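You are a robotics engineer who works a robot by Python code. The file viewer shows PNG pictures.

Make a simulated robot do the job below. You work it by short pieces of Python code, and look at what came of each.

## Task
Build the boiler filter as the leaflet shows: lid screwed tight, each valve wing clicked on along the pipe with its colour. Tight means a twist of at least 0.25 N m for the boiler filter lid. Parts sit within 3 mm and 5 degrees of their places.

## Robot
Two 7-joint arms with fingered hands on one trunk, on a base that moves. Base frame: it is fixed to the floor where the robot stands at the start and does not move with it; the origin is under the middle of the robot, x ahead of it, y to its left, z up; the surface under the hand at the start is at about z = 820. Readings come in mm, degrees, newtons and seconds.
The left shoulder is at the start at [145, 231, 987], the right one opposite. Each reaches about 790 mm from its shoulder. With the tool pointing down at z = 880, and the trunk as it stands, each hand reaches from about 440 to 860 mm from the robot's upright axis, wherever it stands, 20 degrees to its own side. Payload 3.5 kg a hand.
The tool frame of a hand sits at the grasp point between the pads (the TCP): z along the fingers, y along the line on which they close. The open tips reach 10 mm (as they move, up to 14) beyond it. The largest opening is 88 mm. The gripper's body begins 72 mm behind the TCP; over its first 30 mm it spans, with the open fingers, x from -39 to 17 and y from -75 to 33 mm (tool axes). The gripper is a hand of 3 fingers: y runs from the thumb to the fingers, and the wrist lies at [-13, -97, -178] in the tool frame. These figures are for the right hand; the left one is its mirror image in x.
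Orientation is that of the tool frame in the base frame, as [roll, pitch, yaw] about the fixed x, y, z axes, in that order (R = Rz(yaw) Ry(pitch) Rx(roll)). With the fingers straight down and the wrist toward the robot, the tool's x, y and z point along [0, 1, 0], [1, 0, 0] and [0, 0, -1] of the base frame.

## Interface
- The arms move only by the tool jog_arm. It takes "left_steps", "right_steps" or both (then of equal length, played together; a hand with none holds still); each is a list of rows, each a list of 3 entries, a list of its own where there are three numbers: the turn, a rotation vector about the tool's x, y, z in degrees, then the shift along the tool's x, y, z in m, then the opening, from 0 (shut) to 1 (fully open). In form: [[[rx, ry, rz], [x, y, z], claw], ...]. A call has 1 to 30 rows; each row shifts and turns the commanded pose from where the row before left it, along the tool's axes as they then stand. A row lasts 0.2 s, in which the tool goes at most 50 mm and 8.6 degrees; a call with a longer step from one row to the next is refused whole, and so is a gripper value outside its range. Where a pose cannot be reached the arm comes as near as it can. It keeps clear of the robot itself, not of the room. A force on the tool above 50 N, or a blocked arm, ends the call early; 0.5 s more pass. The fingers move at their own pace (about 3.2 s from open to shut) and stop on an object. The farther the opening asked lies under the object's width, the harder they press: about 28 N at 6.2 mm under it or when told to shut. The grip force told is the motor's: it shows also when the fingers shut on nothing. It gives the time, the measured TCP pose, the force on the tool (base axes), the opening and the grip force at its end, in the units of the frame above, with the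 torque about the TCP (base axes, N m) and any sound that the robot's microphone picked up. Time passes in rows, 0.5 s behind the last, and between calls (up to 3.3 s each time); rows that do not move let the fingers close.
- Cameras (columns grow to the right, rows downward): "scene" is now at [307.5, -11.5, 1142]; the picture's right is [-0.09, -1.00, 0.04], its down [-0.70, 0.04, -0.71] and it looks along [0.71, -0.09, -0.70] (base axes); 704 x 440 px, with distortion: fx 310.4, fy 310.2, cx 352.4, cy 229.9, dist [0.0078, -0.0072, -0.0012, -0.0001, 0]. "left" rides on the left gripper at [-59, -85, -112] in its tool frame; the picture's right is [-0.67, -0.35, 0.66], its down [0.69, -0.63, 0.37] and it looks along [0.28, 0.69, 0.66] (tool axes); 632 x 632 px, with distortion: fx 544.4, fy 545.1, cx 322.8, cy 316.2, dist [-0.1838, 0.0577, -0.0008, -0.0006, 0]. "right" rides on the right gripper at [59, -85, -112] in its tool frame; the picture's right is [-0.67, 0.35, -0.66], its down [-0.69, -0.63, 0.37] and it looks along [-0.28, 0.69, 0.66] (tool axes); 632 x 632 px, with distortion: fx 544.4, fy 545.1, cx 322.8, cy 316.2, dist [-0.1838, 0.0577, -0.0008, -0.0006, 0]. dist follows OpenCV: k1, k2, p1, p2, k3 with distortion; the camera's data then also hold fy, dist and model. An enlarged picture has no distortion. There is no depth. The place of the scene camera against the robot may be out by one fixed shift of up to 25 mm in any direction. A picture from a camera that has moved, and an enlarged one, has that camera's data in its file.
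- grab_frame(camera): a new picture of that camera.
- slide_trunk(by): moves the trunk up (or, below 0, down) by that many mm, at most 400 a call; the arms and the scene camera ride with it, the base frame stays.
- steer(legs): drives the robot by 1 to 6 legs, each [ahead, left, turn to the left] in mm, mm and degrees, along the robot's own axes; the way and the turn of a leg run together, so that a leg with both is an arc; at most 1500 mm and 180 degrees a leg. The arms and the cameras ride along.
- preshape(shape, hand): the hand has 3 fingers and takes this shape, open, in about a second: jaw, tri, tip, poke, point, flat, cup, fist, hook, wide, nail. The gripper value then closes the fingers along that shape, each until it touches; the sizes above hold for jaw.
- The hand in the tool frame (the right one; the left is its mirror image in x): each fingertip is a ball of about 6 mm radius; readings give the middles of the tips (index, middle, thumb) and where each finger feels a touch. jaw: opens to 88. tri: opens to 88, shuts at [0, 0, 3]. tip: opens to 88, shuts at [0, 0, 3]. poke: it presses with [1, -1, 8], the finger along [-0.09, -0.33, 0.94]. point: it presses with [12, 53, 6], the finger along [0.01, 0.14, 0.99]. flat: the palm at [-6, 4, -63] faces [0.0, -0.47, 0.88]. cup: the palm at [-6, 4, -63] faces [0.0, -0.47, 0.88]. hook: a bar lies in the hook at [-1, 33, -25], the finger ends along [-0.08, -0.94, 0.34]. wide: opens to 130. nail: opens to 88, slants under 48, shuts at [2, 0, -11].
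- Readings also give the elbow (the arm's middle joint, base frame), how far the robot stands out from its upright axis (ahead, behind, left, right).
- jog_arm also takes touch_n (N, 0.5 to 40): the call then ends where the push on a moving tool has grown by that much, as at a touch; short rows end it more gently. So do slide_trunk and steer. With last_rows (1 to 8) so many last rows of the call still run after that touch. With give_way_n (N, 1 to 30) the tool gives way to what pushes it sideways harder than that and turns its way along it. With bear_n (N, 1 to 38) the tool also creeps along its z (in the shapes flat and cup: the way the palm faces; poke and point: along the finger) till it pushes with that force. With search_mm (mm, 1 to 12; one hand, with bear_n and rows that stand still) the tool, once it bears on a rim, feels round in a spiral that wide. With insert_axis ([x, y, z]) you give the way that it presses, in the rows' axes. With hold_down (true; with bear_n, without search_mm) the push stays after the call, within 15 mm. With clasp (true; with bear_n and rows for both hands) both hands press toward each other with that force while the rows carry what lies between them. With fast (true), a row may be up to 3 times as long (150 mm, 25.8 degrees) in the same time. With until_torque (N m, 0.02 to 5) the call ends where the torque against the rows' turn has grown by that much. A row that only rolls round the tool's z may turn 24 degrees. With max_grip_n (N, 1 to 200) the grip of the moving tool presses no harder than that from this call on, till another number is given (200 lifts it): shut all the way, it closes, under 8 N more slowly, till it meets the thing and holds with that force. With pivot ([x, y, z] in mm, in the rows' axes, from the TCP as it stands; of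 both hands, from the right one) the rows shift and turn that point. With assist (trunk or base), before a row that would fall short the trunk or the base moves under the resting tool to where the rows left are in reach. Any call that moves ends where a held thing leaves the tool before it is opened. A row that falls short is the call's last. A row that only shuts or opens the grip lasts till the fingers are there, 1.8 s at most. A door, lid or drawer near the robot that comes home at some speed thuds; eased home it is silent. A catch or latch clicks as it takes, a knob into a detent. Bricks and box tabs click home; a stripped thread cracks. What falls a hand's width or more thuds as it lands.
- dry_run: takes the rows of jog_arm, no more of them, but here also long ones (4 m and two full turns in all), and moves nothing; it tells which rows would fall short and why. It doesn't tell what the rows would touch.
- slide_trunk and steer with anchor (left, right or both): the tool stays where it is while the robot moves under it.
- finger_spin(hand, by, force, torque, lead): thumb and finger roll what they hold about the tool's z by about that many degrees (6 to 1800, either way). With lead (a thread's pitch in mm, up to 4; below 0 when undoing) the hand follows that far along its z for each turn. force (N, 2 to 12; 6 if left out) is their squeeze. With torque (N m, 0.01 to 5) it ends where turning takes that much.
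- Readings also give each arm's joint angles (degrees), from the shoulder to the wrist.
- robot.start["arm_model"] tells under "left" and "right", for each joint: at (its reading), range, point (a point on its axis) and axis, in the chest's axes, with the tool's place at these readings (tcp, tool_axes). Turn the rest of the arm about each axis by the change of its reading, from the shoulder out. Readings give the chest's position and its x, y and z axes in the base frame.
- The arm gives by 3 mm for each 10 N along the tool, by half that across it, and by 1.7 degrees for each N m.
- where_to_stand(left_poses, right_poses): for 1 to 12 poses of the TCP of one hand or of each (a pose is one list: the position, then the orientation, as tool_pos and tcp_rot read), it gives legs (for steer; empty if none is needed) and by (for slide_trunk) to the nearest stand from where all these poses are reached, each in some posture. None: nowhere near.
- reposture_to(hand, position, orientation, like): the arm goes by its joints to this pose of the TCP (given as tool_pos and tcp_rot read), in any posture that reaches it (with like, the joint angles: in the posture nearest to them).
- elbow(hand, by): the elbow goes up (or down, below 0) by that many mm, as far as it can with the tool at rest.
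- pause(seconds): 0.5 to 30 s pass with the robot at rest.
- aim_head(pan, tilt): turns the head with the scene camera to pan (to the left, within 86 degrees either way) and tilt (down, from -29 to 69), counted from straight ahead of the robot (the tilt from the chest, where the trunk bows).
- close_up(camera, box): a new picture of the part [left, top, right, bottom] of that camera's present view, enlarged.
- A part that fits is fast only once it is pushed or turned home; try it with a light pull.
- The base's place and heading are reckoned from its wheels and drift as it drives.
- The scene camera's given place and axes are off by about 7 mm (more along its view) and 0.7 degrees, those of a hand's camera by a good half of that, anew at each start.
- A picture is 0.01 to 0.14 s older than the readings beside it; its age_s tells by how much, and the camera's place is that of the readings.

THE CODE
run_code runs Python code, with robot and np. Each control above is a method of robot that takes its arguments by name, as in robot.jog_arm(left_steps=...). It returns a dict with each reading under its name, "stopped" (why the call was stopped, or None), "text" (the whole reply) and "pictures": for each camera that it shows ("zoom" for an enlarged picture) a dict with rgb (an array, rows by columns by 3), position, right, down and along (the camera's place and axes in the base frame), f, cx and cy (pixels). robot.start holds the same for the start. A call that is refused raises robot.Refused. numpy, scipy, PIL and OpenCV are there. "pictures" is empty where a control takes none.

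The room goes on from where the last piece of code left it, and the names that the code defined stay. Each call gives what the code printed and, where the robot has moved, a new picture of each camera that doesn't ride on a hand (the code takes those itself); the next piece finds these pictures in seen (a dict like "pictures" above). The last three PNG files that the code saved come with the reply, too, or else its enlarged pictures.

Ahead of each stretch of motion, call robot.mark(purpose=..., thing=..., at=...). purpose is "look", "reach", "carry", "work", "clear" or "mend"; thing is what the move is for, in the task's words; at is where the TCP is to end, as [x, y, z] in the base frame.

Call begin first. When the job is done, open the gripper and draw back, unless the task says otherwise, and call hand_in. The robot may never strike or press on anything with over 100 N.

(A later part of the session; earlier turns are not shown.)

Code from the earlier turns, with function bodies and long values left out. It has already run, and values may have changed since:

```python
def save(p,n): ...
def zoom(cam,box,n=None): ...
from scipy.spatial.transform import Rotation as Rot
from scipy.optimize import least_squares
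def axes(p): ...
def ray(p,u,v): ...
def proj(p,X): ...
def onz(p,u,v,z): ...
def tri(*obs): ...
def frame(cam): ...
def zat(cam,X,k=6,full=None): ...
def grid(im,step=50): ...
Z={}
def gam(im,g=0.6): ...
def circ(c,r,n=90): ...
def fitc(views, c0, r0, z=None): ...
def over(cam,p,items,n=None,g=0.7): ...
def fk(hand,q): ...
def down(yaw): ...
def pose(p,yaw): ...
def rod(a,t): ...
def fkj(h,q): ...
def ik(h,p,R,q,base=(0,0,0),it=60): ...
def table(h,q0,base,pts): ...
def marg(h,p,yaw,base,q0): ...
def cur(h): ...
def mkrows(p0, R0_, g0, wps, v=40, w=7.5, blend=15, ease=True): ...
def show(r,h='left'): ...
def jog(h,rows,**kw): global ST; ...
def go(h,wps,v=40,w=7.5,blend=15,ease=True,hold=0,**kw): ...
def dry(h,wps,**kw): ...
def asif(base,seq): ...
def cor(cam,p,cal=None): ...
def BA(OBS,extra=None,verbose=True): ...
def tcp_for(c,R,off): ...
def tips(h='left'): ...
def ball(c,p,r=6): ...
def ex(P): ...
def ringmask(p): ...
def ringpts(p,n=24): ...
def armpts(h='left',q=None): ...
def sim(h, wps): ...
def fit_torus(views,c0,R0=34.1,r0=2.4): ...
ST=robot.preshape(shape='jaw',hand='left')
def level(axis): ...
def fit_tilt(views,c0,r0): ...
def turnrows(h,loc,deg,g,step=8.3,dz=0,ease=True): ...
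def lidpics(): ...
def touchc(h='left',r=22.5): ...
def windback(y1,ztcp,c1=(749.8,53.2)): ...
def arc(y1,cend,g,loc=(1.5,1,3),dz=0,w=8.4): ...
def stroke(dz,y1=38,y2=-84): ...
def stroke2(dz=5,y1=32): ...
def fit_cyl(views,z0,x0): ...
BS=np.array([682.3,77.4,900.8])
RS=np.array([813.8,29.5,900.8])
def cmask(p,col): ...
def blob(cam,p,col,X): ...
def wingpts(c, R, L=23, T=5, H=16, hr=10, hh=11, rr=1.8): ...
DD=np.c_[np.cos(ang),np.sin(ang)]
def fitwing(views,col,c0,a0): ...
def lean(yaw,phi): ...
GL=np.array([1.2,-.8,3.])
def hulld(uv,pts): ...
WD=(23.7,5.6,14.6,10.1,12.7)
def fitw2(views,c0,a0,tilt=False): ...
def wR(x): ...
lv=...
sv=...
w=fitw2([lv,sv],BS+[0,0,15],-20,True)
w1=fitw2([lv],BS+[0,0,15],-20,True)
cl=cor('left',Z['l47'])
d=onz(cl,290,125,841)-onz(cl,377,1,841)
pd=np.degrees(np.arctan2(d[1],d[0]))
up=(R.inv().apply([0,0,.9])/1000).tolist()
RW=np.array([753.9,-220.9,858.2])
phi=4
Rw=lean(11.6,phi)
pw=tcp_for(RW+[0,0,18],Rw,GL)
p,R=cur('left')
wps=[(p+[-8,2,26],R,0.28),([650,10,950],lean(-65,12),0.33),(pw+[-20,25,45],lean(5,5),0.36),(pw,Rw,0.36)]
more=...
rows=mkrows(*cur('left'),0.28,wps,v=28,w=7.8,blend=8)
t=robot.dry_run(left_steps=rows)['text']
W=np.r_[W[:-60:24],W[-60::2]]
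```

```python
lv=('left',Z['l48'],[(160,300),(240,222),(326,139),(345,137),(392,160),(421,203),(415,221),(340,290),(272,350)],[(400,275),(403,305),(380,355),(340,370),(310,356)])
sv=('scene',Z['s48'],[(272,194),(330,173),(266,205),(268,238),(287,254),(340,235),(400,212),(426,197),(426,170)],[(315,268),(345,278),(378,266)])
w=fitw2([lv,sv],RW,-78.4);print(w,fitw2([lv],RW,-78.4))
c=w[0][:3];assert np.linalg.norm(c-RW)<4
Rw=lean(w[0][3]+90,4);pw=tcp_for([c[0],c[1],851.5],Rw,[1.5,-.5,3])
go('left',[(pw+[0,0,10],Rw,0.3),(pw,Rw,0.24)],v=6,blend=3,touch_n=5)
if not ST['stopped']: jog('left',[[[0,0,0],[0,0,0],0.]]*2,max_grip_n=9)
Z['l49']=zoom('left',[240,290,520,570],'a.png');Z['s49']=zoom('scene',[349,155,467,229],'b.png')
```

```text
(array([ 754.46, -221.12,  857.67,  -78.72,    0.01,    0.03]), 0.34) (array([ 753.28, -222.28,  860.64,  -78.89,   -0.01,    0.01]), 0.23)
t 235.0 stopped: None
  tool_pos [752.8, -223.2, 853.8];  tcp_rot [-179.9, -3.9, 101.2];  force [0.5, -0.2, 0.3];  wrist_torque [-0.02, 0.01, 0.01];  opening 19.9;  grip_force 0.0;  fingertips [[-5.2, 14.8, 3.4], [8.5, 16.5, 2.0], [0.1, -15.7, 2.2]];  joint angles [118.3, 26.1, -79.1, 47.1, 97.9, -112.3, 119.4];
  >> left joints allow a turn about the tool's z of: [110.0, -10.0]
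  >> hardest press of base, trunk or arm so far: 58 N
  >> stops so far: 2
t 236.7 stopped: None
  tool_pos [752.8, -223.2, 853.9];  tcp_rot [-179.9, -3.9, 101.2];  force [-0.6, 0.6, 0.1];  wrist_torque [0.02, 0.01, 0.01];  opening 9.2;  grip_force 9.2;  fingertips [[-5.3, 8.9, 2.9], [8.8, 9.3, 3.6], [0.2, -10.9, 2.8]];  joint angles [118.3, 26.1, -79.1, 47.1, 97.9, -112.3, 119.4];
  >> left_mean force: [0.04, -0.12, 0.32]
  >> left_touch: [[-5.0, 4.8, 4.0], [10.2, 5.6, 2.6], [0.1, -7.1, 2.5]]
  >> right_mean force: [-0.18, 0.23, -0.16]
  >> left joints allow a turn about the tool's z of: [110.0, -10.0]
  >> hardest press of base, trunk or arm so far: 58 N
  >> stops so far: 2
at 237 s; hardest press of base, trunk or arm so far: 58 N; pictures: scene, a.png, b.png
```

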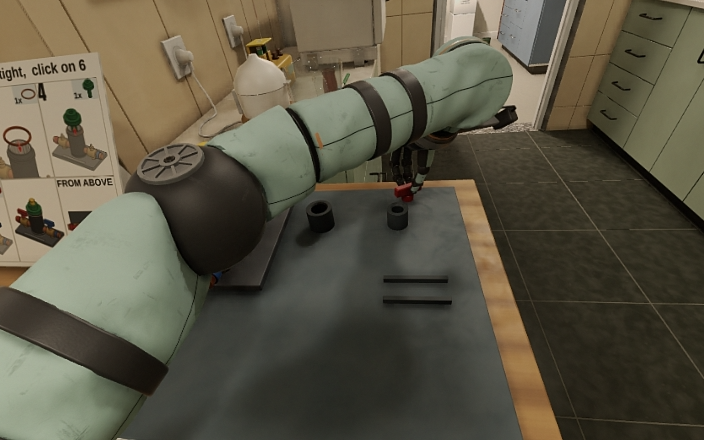

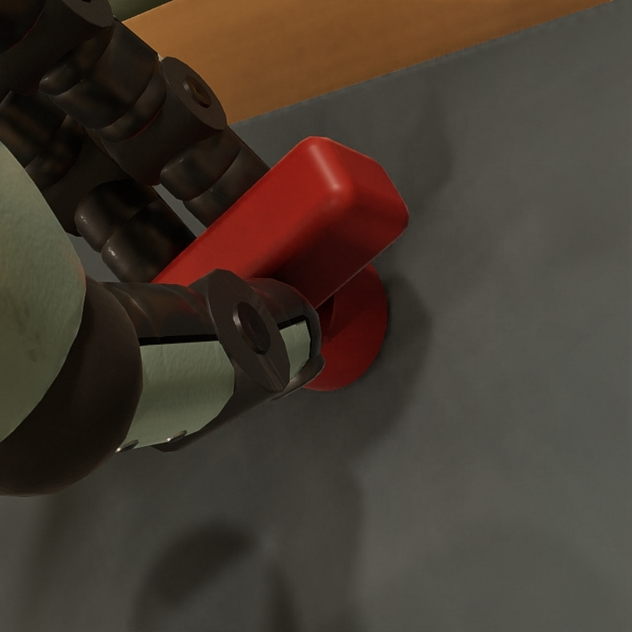

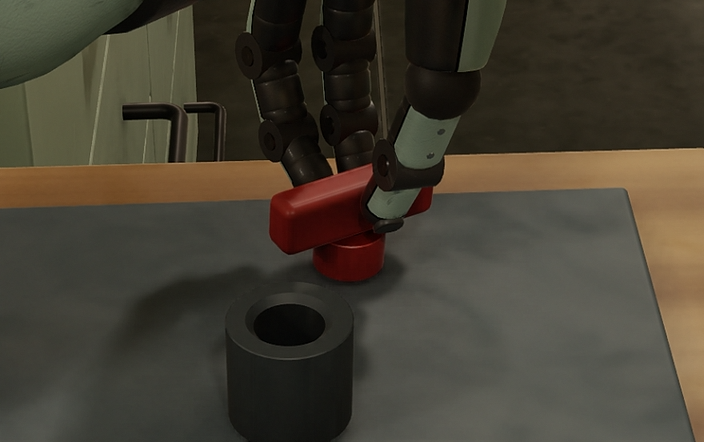

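```python
p,R=cur('left');WL=R.inv().apply(np.array([752,-221.6,857.7])-p);print(WL)
RS2=np.array([814.3,29.3,899.8]);Rp=lean(70,4);pp_=tcp_for(RS2+[0,0,27.3+10],Rp,WL)
robot.mark(purpose='carry',thing='red valve wing',at=[float(pp_[0]),float(pp_[1]),float(pp_[2]-21)])
wps=[(p+[0,3,40],R,None),([785,-85,942],lean(35,4),None)]
rows=mkrows(p,R,0.,wps,v=24,blend=10);t=robot.dry_run(left_steps=rows)['text'];assert 'every row' in t,t
jog('left',rows);print(ST['left_elbow'])
ST=robot.elbow(hand='left',by=38);show(ST);print(ST['left_elbow'])
wps=[(pp_+[-3,-28,8],lean(64,4),None),(pp_,Rp,None)]
sim('left',wps+[(pp_-[0,0,22],Rp)])
rows=mkrows(*cur('left'),0.,wps,v=18,w=6,blend=8);t=robot.dry_run(left_steps=rows)['text'];print(t)
```

```text
[ 1.98 -0.48 -3.67]
t 239.2 stopped: None
  tool_pos [784.4, -83.5, 943.2];  tcp_rot [179.8, -3.8, 124.8];  force [0.2, 0.3, -0.2];  wrist_torque [0.01, -0.02, 0.0];  opening 9.2;  grip_force 9.7;  fingertips [[-5.9, 8.1, 2.8], [8.8, 9.3, 3.6], [0.2, -10.9, 2.8]];  joint angles [126.7, 45.8, -85.9, 59.5, 122.3, -135.2, 145.4];
  >> left_touch: [[-6.0, 5.1, 4.3], [10.6, 6.0, 2.9], [-0.5, -6.8, 1.4]]
  >> left joints allow a turn about the tool's z of: [140.0, -30.0]
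  >> hardest press of base, trunk or arm so far: 58 N
  >> stops so far: 2
[572.2, 115.9, 1085.6]
t 240.2 stopped: None
  tool_pos [784.2, -83.7, 943.1];  tcp_rot [179.8, -3.8, 124.8];  force [-0.6, -0.3, 0.0];  wrist_torque [0.02, 0.03, 0.03];  opening 9.3;  grip_force 8.5;  fingertips [[-5.1, 8.5, 3.0], [8.8, 9.3, 3.6], [0.2, -10.9, 2.8]];  joint angles [135.1, 44.7, -105.6, 59.2, 127.7, -120.0, 137.5];
  >> left_touch: [[-4.5, 5.8, 4.5], [10.1, 6.2, 2.6], [0.6, -7.0, 1.3]]
  >> hardest press of base, trunk or arm so far: 58 N
  >> stops so far: 2
[557.3, 112.8, 1118.5]
   [813.   1. 941.] q [ 134.   44. -116.   43.  145. -134.  155.] err 0.0 margin 17 elbow [ 561.  107. 1107.]
   [816.  29. 933.] q [ 134.   47. -118.   45.  148. -135.  160.] err 0.0 margin 12 elbow [ 566.  123. 1107.]
   [816.  29. 911.] q [ 132.   47. -118.   48.  146. -131.  161.] err 0.0 margin 11 elbow [ 570.  127. 1100.]
every row is in reach
left fingertips at the last pose, as now bent (base frame): [[824.0, 36.0, 929.0], [812.0, 41.0, 930.0], [813.0, 18.0, 931.0]]
at 240 s; hardest press of base, trunk or arm so far: 58 N; pictures: scene
```

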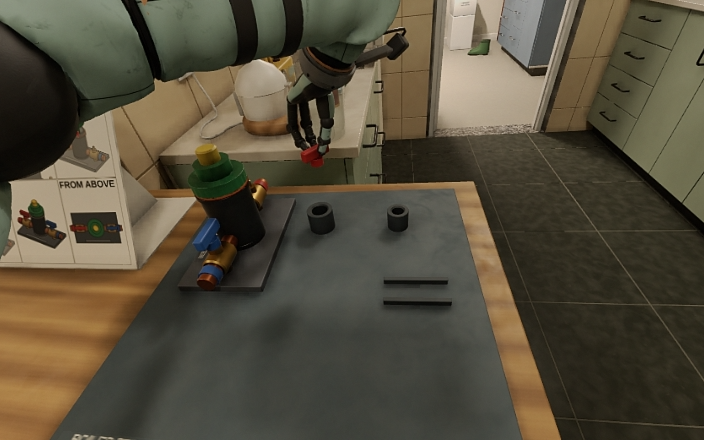

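```python
Z['s50']=zoom('scene',[150,195,268,269],'c.png')
jog('left',rows+[[[0,0,0],[0,0,0],0.]]);print(ST['left_elbow'])
Z['l51']=zoom('left',[260,290,560,590]);Z['s51']=zoom('scene',[195,140,313,214])
over('left',Z['l51'],[],'a.png');over('scene',Z['s51'],[],'b.png');
```

```text
t 242.7 stopped: None
  tool_pos [817.2, 26.5, 931.4];  tcp_rot [-179.8, -3.9, 160.2];  force [-0.3, 0.5, -0.2];  wrist_torque [-0.02, 0.01, -0.06];  opening 9.8;  grip_force 9.0;  fingertips [[-5.1, 8.5, 3.0], [8.8, 9.3, 3.6], [0.2, -10.9, 2.8]];  joint angles [134.1, 47.9, -118.4, 47.4, 148.0, -134.2, 161.0];
  >> left_touch: [[-5.7, 5.4, 3.6], [9.6, 6.7, 2.5], [0.3, -7.0, 2.3]]
  >> left joints allow a turn about the tool's z of: [170.0, -10.0]
  >> hardest press of base, trunk or arm so far: 58 N
  >> stops so far: 2
[561.8, 129.6, 1109.9]
at 243 s; hardest press of base, trunk or arm so far: 58 N; pictures: scene, c.png, a.png, b.png
```

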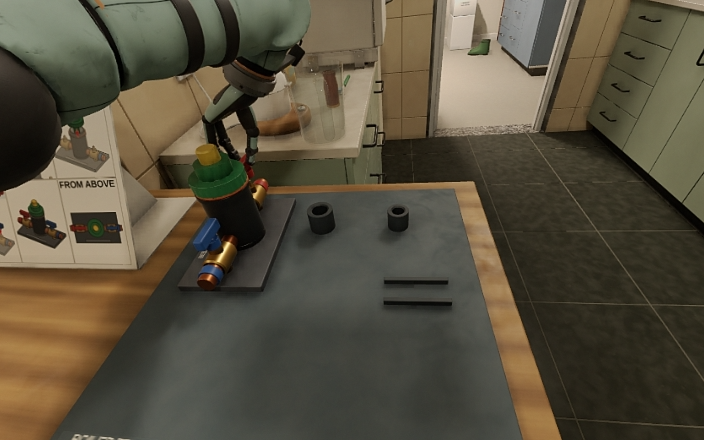

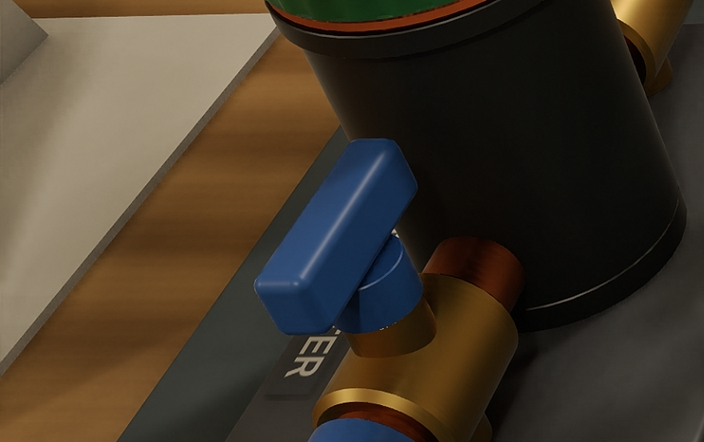

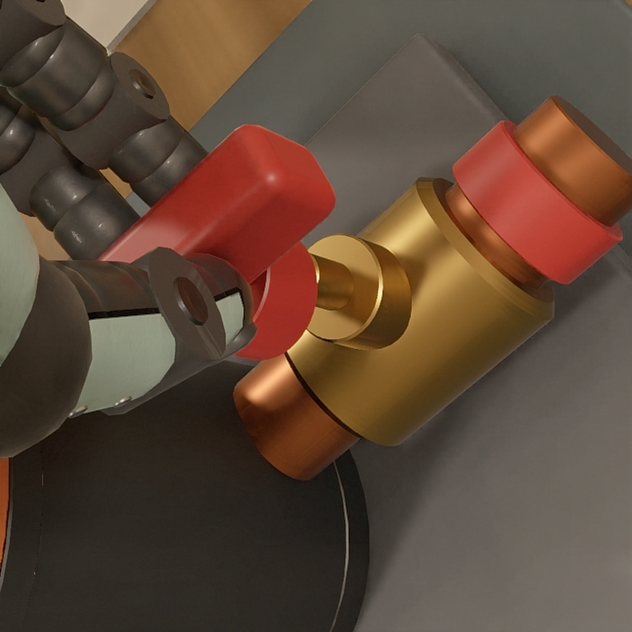

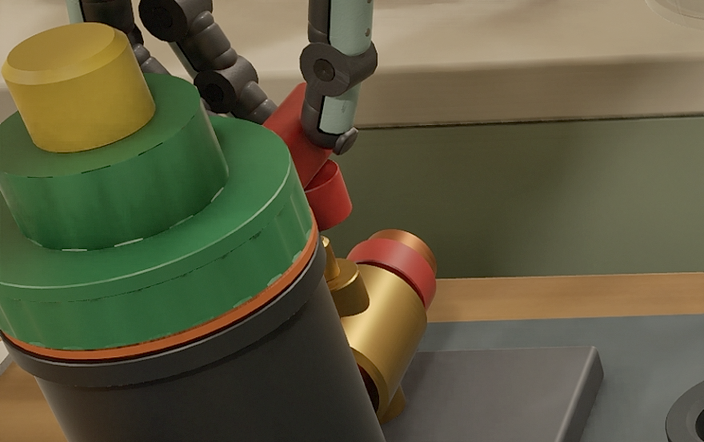

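```python
lv=('left',Z['l51'],[(101,258),(170,191),(236,129),(254,125),(305,149),(334,192),(328,215),(290,248),(252,281)],[(305,247),(317,285),(305,330),(265,360),(240,356)])
sv=('scene',Z['s51'],[(266,124),(297,86)],[(340,174),(352,203),(343,221),(322,230)])
w=fitw2([lv,sv],RS+[0,0,36],-20,True);print(w);w1=fitw2([lv],RS+[0,0,36],-20,True);print(w1)
RSC=[(340,258),(358,270),(348,284),(331,291)];lc=[(312,245),(340,234),(370,253),(383,290),(370,326),(340,342),(312,332)]
col=fitc([('left',Z['l51'],lc),('scene',Z['s51'],RSC)],RS-[0,0,12],9);print('collar',col,fitc([('left',Z['l51'],lc)],RS-[0,0,12],9,z=887.4))
cl=cor('left',Z['l51']);d=onz(cl,415,35,841)-onz(cl,306,146,841);pd=np.degrees(np.arctan2(d[1],d[0]));print('plate dir',pd)
for x in (w[0],w1[0]): print('hub bottom',x[:3]+wR(x).apply([0,0,-27.3]))
p,R=cur('left');print(p+R.apply(WL))
x=w[0];W=wingpts(x[:3],wR(x),*WD);W=np.r_[W[:-60:24],W[-60::2]]
over('left',Z['l51'],[W,circ(col[0],col[0][3],30)],'a.png');over('scene',Z['s51'],[W,circ(col[0],col[0][3],30)],'b.png');
```

```text
(array([815.97,  27.03, 934.57, -22.78,   0.34,   1.49]), 0.19)
(array([816.21,  22.84, 938.91, -22.78,   3.51,  -0.53]), 0.11)
collar (array([818.5 ,  30.19, 886.77,   8.95]), 1.39) (array([818.64,  29.7 , 887.4 ,   8.94]), 1.44)
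plate dir -19.515236847132293
hub bottom [815.26  27.19 907.28]
hub bottom [816.46  24.51 911.66]
[815.42  26.64 935.2 ]
at 243 s; hardest press of base, trunk or arm so far: 58 N; pictures: a.png, b.png
```

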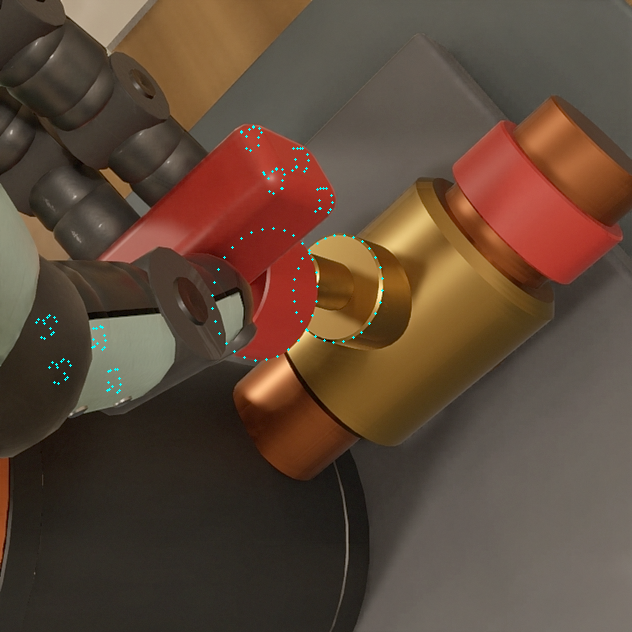

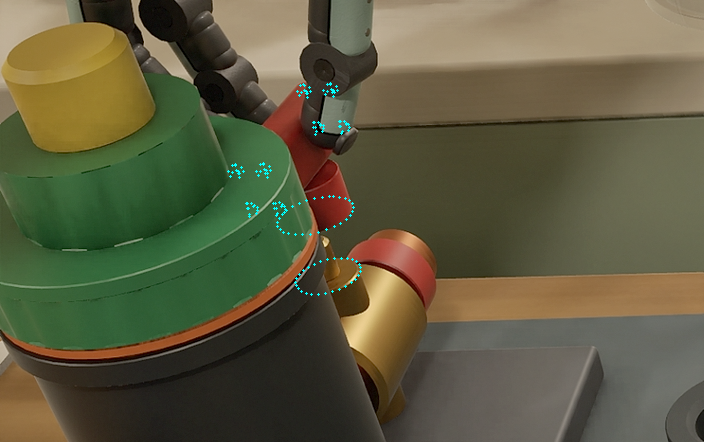

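```python
p,R=cur('left');x=w[0].copy();x[4:6]=[.5,1.0]
HUBLOC=R.inv().apply(np.array([815.3,27.1,907.4])-p);print(HUBLOC)
R2=Rot.from_euler('z',-19.8,degrees=True)*wR(x).inv()*R;p2=tcp_for([818.5,30.0,902.5],R2,HUBLOC)
rows=mkrows(p,R,0.,[(p2,R2,None),(p2-[0,0,8],R2,None)],v=1.6,w=2,blend=0,ease=False)+[[[0,0,0],[0,0,0],0.]]*2
t=robot.dry_run(left_steps=rows)['text'];assert 'every row' in t,t
jog('left',rows,touch_n=3);print(ST['left_elbow'])
p,R=cur('left');print(p+R.apply(HUBLOC))
Z['l52']=zoom('left',[260,290,560,590]);Z['s52']=zoom('scene',[195,140,313,214])
over('left',Z['l52'],[],'a.png');over('scene',Z['s52'],[],'b.png');
```

```text
[ 0.35  0.   24.08]
t 245.3 stopped: None
  tool_pos [820.6, 31.8, 920.4];  tcp_rot [-179.9, -3.2, 163.2];  force [0.4, 0.2, -0.6];  wrist_torque [-0.04, -0.01, -0.01];  opening 9.8;  grip_force 9.2;  fingertips [[-4.7, 9.3, 3.9], [8.8, 9.3, 3.6], [0.2, -10.9, 2.8]];  joint angles [132.9, 47.8, -119.2, 47.0, 148.3, -133.2, 163.3];
  >> left_mean force: [0.12, 0.06, -0.21]
  >> left_touch: [[-5.4, 5.2, 3.1], [9.0, 6.2, 3.3], [0.0, -7.0, 1.7]]
  >> right_mean force: [0.19, -0.28, -0.57]
  >> left joints allow a turn about the tool's z of: [180.0, -10.0]
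  >> hardest press of base, trunk or arm so far: 58 N
  >> stops so far: 2
[566.7, 132.2, 1106.9]
[818.96  32.26 896.38]
at 245 s; hardest press of base, trunk or arm so far: 58 N; pictures: scene, a.png, b.png
```

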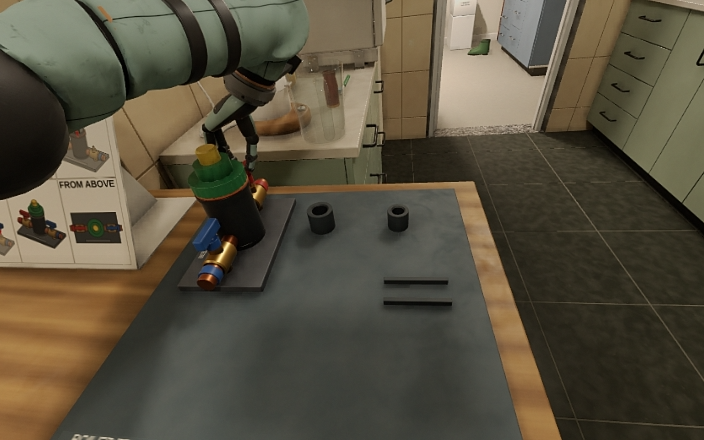

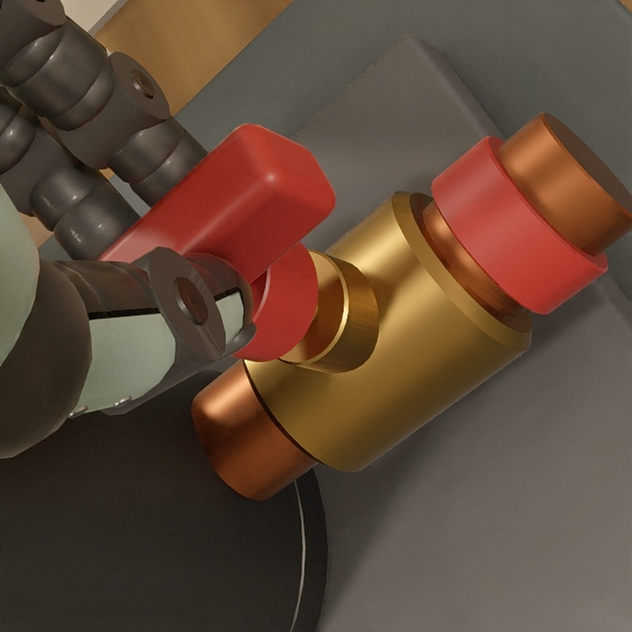

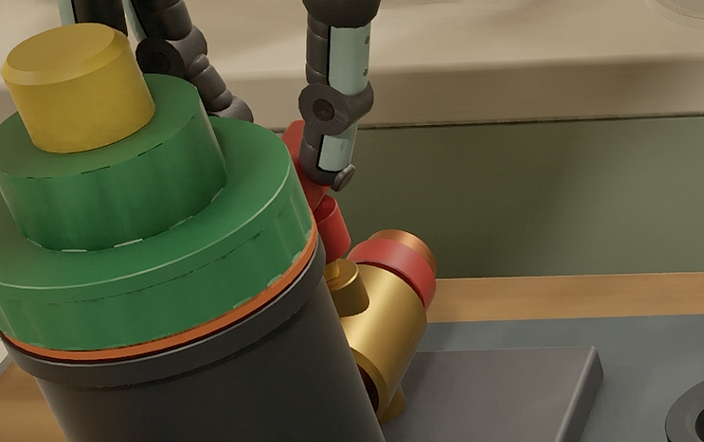

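```python
lv=('left',Z['l52'],lv[2],[(305,247),(318,286),(306,331),(266,361),(240,357)])
sv=('scene',Z['s52'],[(284,133),(295,121)],[(339,208),(350,238),(342,255),(326,263)])
w=fitw2([lv,sv],RS+[0,0,24],-20,True);print(w)
lc=[(310,250),(335,268),(348,305),(335,344),(305,363),(282,360)]
col=fitc([('left',Z['l52'],lc),('scene',Z['s52'],[(342,258),(358,270),(348,284),(331,291)])],RS-[0,0,12],9);print('collar',col,fitc([('left',Z['l52'],lc)],RS-[0,0,12],9,z=887))
cl=cor('left',Z['l52']);d=onz(cl,405,36,841)-onz(cl,293,138,841);pd=np.degrees(np.arctan2(d[1],d[0]));print('plate dir',pd)
x=w[0];print('hub bottom',x[:3]+wR(x).apply([0,0,-27.3]))
```

```text
(array([818.03,  31.41, 923.45, -19.71,  -0.92,   1.36]), 0.15)
collar (array([817.38,  30.46, 887.36,   8.92]), 0.68) (array([817.28,  30.72, 887.  ,   8.95]), 0.77)
plate dir -20.129419612625565
hub bottom [817.39  30.98 896.16]
at 245 s; hardest press of base, trunk or arm so far: 58 N; pictures: none, as the robot has not moved
```

```python
p,R=cur('left')
robot.mark(purpose='work',thing='red valve wing',at=[820,31,912])
go('left',[(p+[0,-.4,-3],R,None),(p+[0,-.4,-11.5],R,None)],v=1.3,blend=0,ease=False,touch_n=7,hold=2)
if 'snap' in ST['text']:
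    p,R=cur('left');dz=(ST['left_force'][2]+3)/1.8;up=(R.inv().apply([0,0,dz/4])/1000).tolist()
    jog('left',[[[0,0,0],up,0.]]*4+[[[0,0,0],[0,0,0],0.]]*2)
Z['l53']=zoom('left',[260,290,560,590]);Z['s53']=zoom('scene',[195,140,313,214])
over('left',Z['l53'],[],'a.png');over('scene',Z['s53'],[],'b.png');
```

```text
t 248.0 stopped: stopped in row 11 (left hand): the force on the tool changed by as much as was asked; the commanded pose now lies on the row's line, as far along as the tool got
  tool_pos [820.4, 32.0, 912.3];  tcp_rot [-179.9, -3.3, 163.1];  force [0.0, -0.3, 2.6];  wrist_torque [0.01, -0.01, 0.0];  opening 10.5;  grip_force 9.4;  fingertips [[-5.5, 7.6, 3.4], [8.8, 9.3, 3.6], [0.2, -10.9, 2.8]];  joint angles [132.2, 48.0, -119.0, 47.9, 147.3, -132.0, 163.4];
  >> left_mean force: [2.92, -1.42, 7.42]
  >> left_touch: [[-4.3, 5.0, 3.0], [10.2, 5.8, 2.0], [0.4, -6.6, 1.4]]
  >> right_mean force: [-0.02, 0.35, 0.87]
  >> left joints allow a turn about the tool's z of: [180.0, -10.0]
  >> heard: snap
  >> hardest press of base, trunk or arm so far: 58 N
  >> stops so far: 2
  >> stopped in row 11 (left hand): the force on the tool changed by as much as was asked; the commanded pose now lies on the row's line, as far along as the tool got
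t 249.2 stopped: None
  tool_pos [820.9, 32.2, 911.9];  tcp_rot [-179.9, -3.4, 163.2];  force [-0.8, -0.1, -4.0];  wrist_torque [0.0, 0.02, -0.02];  opening 10.3;  grip_force 8.6;  fingertips [[-5.5, 7.6, 3.4], [8.8, 9.3, 3.6], [0.2, -12.6, 1.8]];  joint angles [132.4, 48.0, -119.1, 47.9, 147.5, -132.2, 163.4];
  >> left_mean force: [-1.26, -1.24, -3.7]
  >> left_touch: [[-5.1, 4.1, 3.2], [10.2, 5.4, 3.5], [0.0, -7.1, 2.1]]
  >> right_mean force: [0.35, 0.59, 0.23]
  >> left joints allow a turn about the tool's z of: [180.0, -10.0]
  >> hardest press of base, trunk or arm so far: 58 N
  >> stops so far: 2
at 249 s; hardest press of base, trunk or arm so far: 58 N; pictures: scene, a.png, b.png
```

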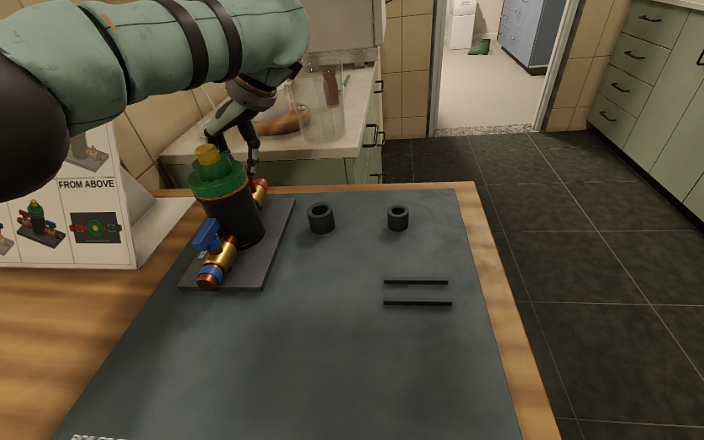

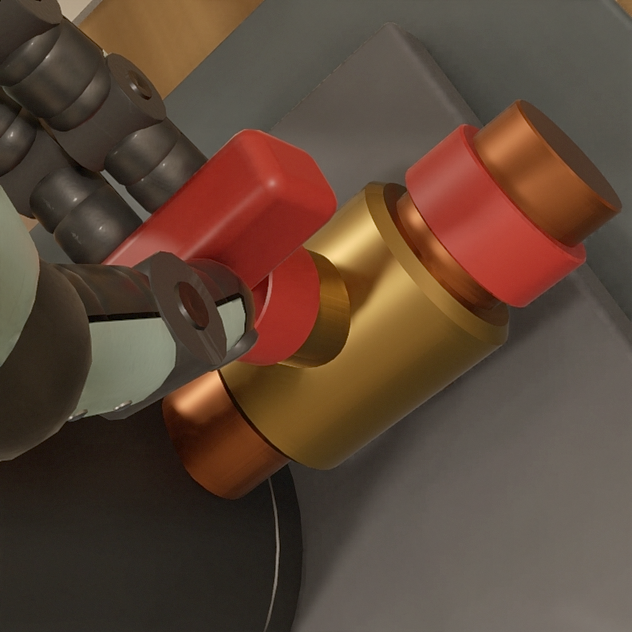

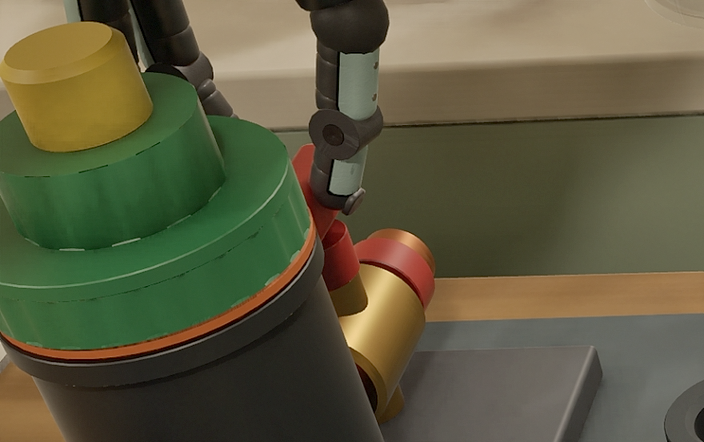

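```python
robot.mark(purpose='clear',thing='red valve wing',at=[700,-20,1085])
jog('left',[[[0,0,0],[0,0,0],0.28]])
p,R=cur('left')
wps=[(p+[0,0,30],R,0.3),([803,-50,985],lean(48,2),0.5),([700,-20,1085],down(18),1.0)]
sim('left',wps)
rows=mkrows(p,R,0.28,wps,v=22,w=6,blend=8);t=robot.dry_run(left_steps=rows)['text'];assert 'every row' in t,t
jog('left',rows);print(ST['left_elbow'])
L54=frame('left');save(L54,'a.png')
uv=proj(L54,[[748,53,990],[660,85,880],[840,20,880],[748,53,840]]);print(uv)
Z['l54']=zoom('left',[max(0,uv[:,0].min()-50),max(0,uv[:,1].min()-30),min(632,uv[:,0].max()+50),min(632,uv[:,1].max()+30)],'b.png');Z['s54']=zoom('scene',[140,135,340,295],'c.png')
```

```text
t 250.9 stopped: None
  tool_pos [820.7, 32.2, 911.9];  tcp_rot [-179.9, -3.3, 163.2];  force [0.5, 0.2, 0.1];  wrist_torque [0.01, 0.0, 0.02];  opening 23.9;  grip_force 0.0;  fingertips [[-5.0, 17.8, 2.7], [8.6, 17.4, 3.1], [-0.6, -19.1, 1.7]];  joint angles [132.4, 48.0, -119.1, 47.9, 147.5, -132.2, 163.4];
  >> left_mean force: [-0.42, -0.48, -0.85]
  >> right_mean force: [-0.24, -0.11, 0.08]
  >> left joints allow a turn about the tool's z of: [180.0, -10.0]
  >> hardest press of base, trunk or arm so far: 58 N
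  >> stops so far: 2
   [821.  32. 942.] q [ 133.   45. -119.   39.  151. -137.  161.] err 0.0 margin 10 elbow [ 564.  116. 1103.]
   [803. -50. 985.] q [ 137.   41. -109.   44.  137. -129.  142.] err 0.0 margin 13 elbow [ 548.   98. 1124.]
   [ 700.  -20. 1085.] q [ 154.   65. -101.   84.  137. -129.  133.] err 0.0 margin 16 elbow [ 521.  226. 1189.]
t 254.3 stopped: None
  tool_pos [696.2, -20.6, 1086.3];  tcp_rot [179.6, 0.1, 108.1];  force [0.3, -0.4, -0.6];  wrist_torque [0.0, 0.02, -0.03];  opening 86.8;  grip_force 0.1;  fingertips [[-5.2, 48.9, 2.5], [8.8, 49.6, 2.7], [0.5, -50.3, 1.1]];  joint angles [154.9, 65.9, -101.1, 86.7, 137.5, -129.2, 134.7];
  >> left joints allow a turn about the tool's z of: [120.0, -30.0]
  >> hardest press of base, trunk or arm so far: 58 N
  >> stops so far: 2
[518.7, 231.3, 1190.2]
[[334.27 424.57]
 [427.71 611.04]
 [450.18 326.07]
 [469.15 472.28]]
at 254 s; hardest press of base, trunk or arm so far: 58 N; pictures: scene, a.png, b.png, c.png
```

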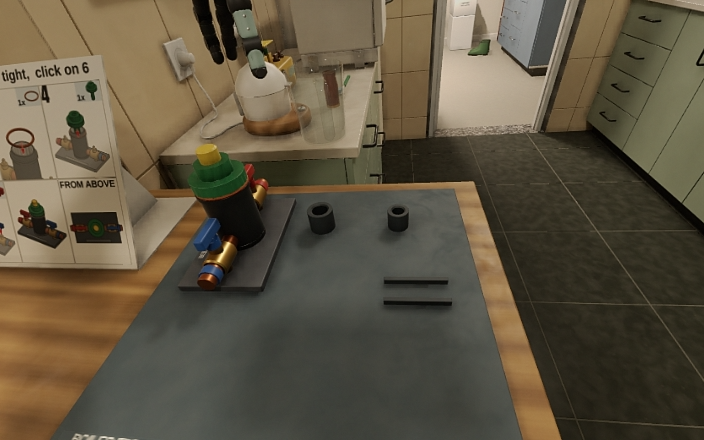

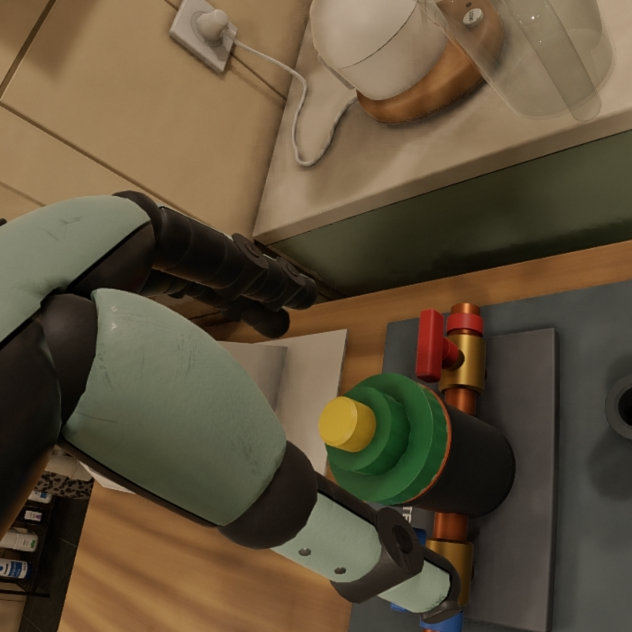

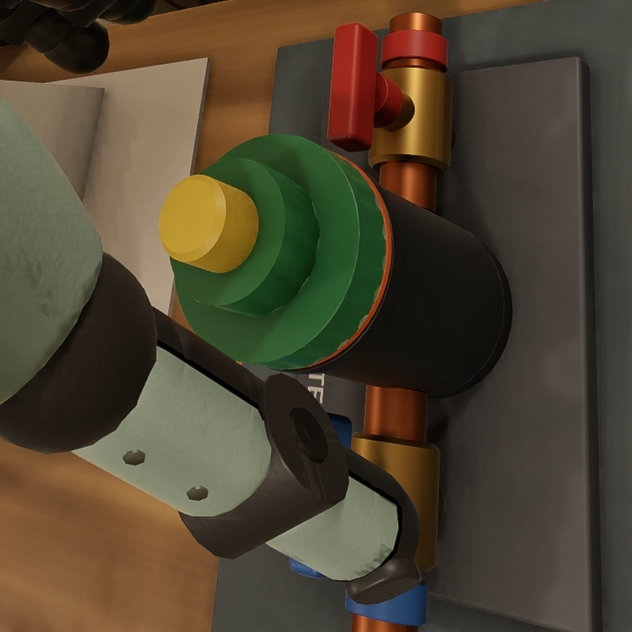

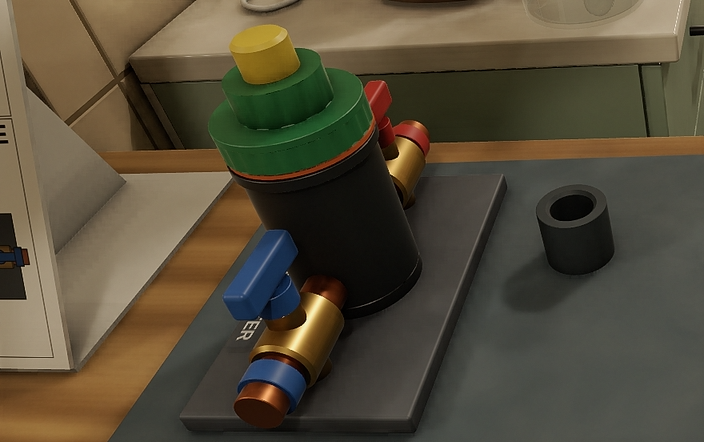

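```python
Z['l55']=zoom('left',[395,295,500,400]);Z['s55']=zoom('scene',[150,195,268,269])
def fitmask(cam,p,col,c0,keep=None):
    q=cor(cam,p);h=(blob(cam,p,col,np.array(c0)-[0,0,7])@DD.T).max(0)+.5;k=np.ones(len(DD),bool) if keep is None else keep
    so=least_squares(lambda x:((proj(q,wingpts([x[0],x[1],c0[2]],Rot.from_euler('z',x[2],degrees=True),*WD))@DD.T).max(0)-h)[k],[c0[0],c0[1],-15],loss='soft_l1');return so.x,np.sqrt(np.mean(so.fun**2))
b=fitmask('scene',Z['s55'],'b',[683.7,79.6,916.5]);print('blue',b)
cl=cor('left',Z['l54'])
d=onz(cl,335,28,915.5)-onz(cl,328,132,915.5);print('red edge',np.degrees(np.arctan2(d[1],d[0])))
d=onz(cl,578,57,841)-onz(cl,590,620,841);print('plate (hand cam)',np.degrees(np.arctan2(d[1],d[0])))
cs=cor('scene',Z['s54']);d=onz(cs,504,174,841)-onz(cs,412,419,841);print('plate (scene)',np.degrees(np.arctan2(d[1],d[0])))
over('scene',Z['s55'],[wingpts([b[0][0],b[0][1],916.5],Rot.from_euler('z',b[0][2],degrees=True),*WD)[::20]],'a.png');save(Z['l55'],'b.png')
```

```text
blue (array([684.79,  79.24, -20.6 ]), np.float64(0.6425802495128881))
red edge -19.095649468785968
plate (hand cam) -20.13739012659622
plate (scene) -19.937644588865343
at 254 s; hardest press of base, trunk or arm so far: 58 N; pictures: a.png, b.png
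```

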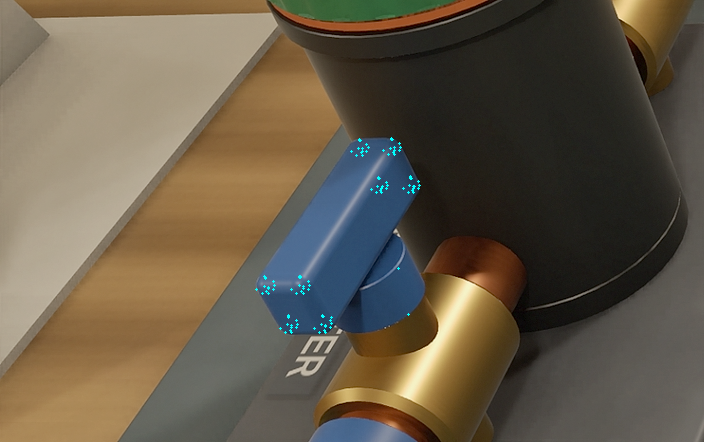

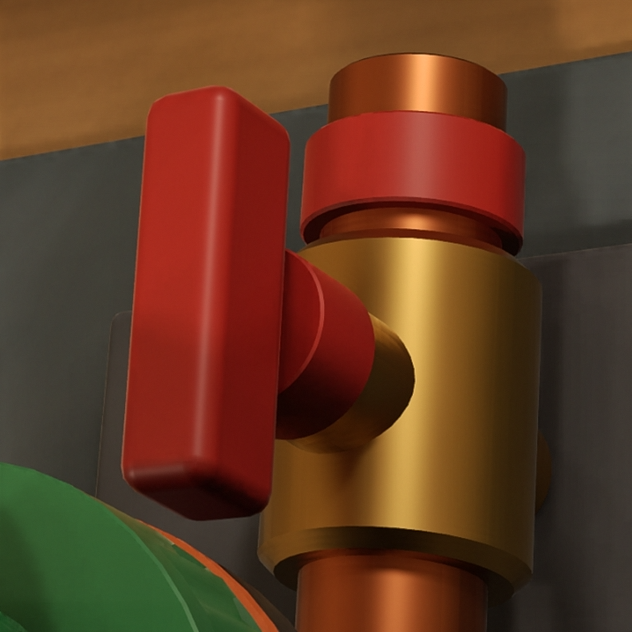

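Request:
hand_in()

```text
Handed in.
```

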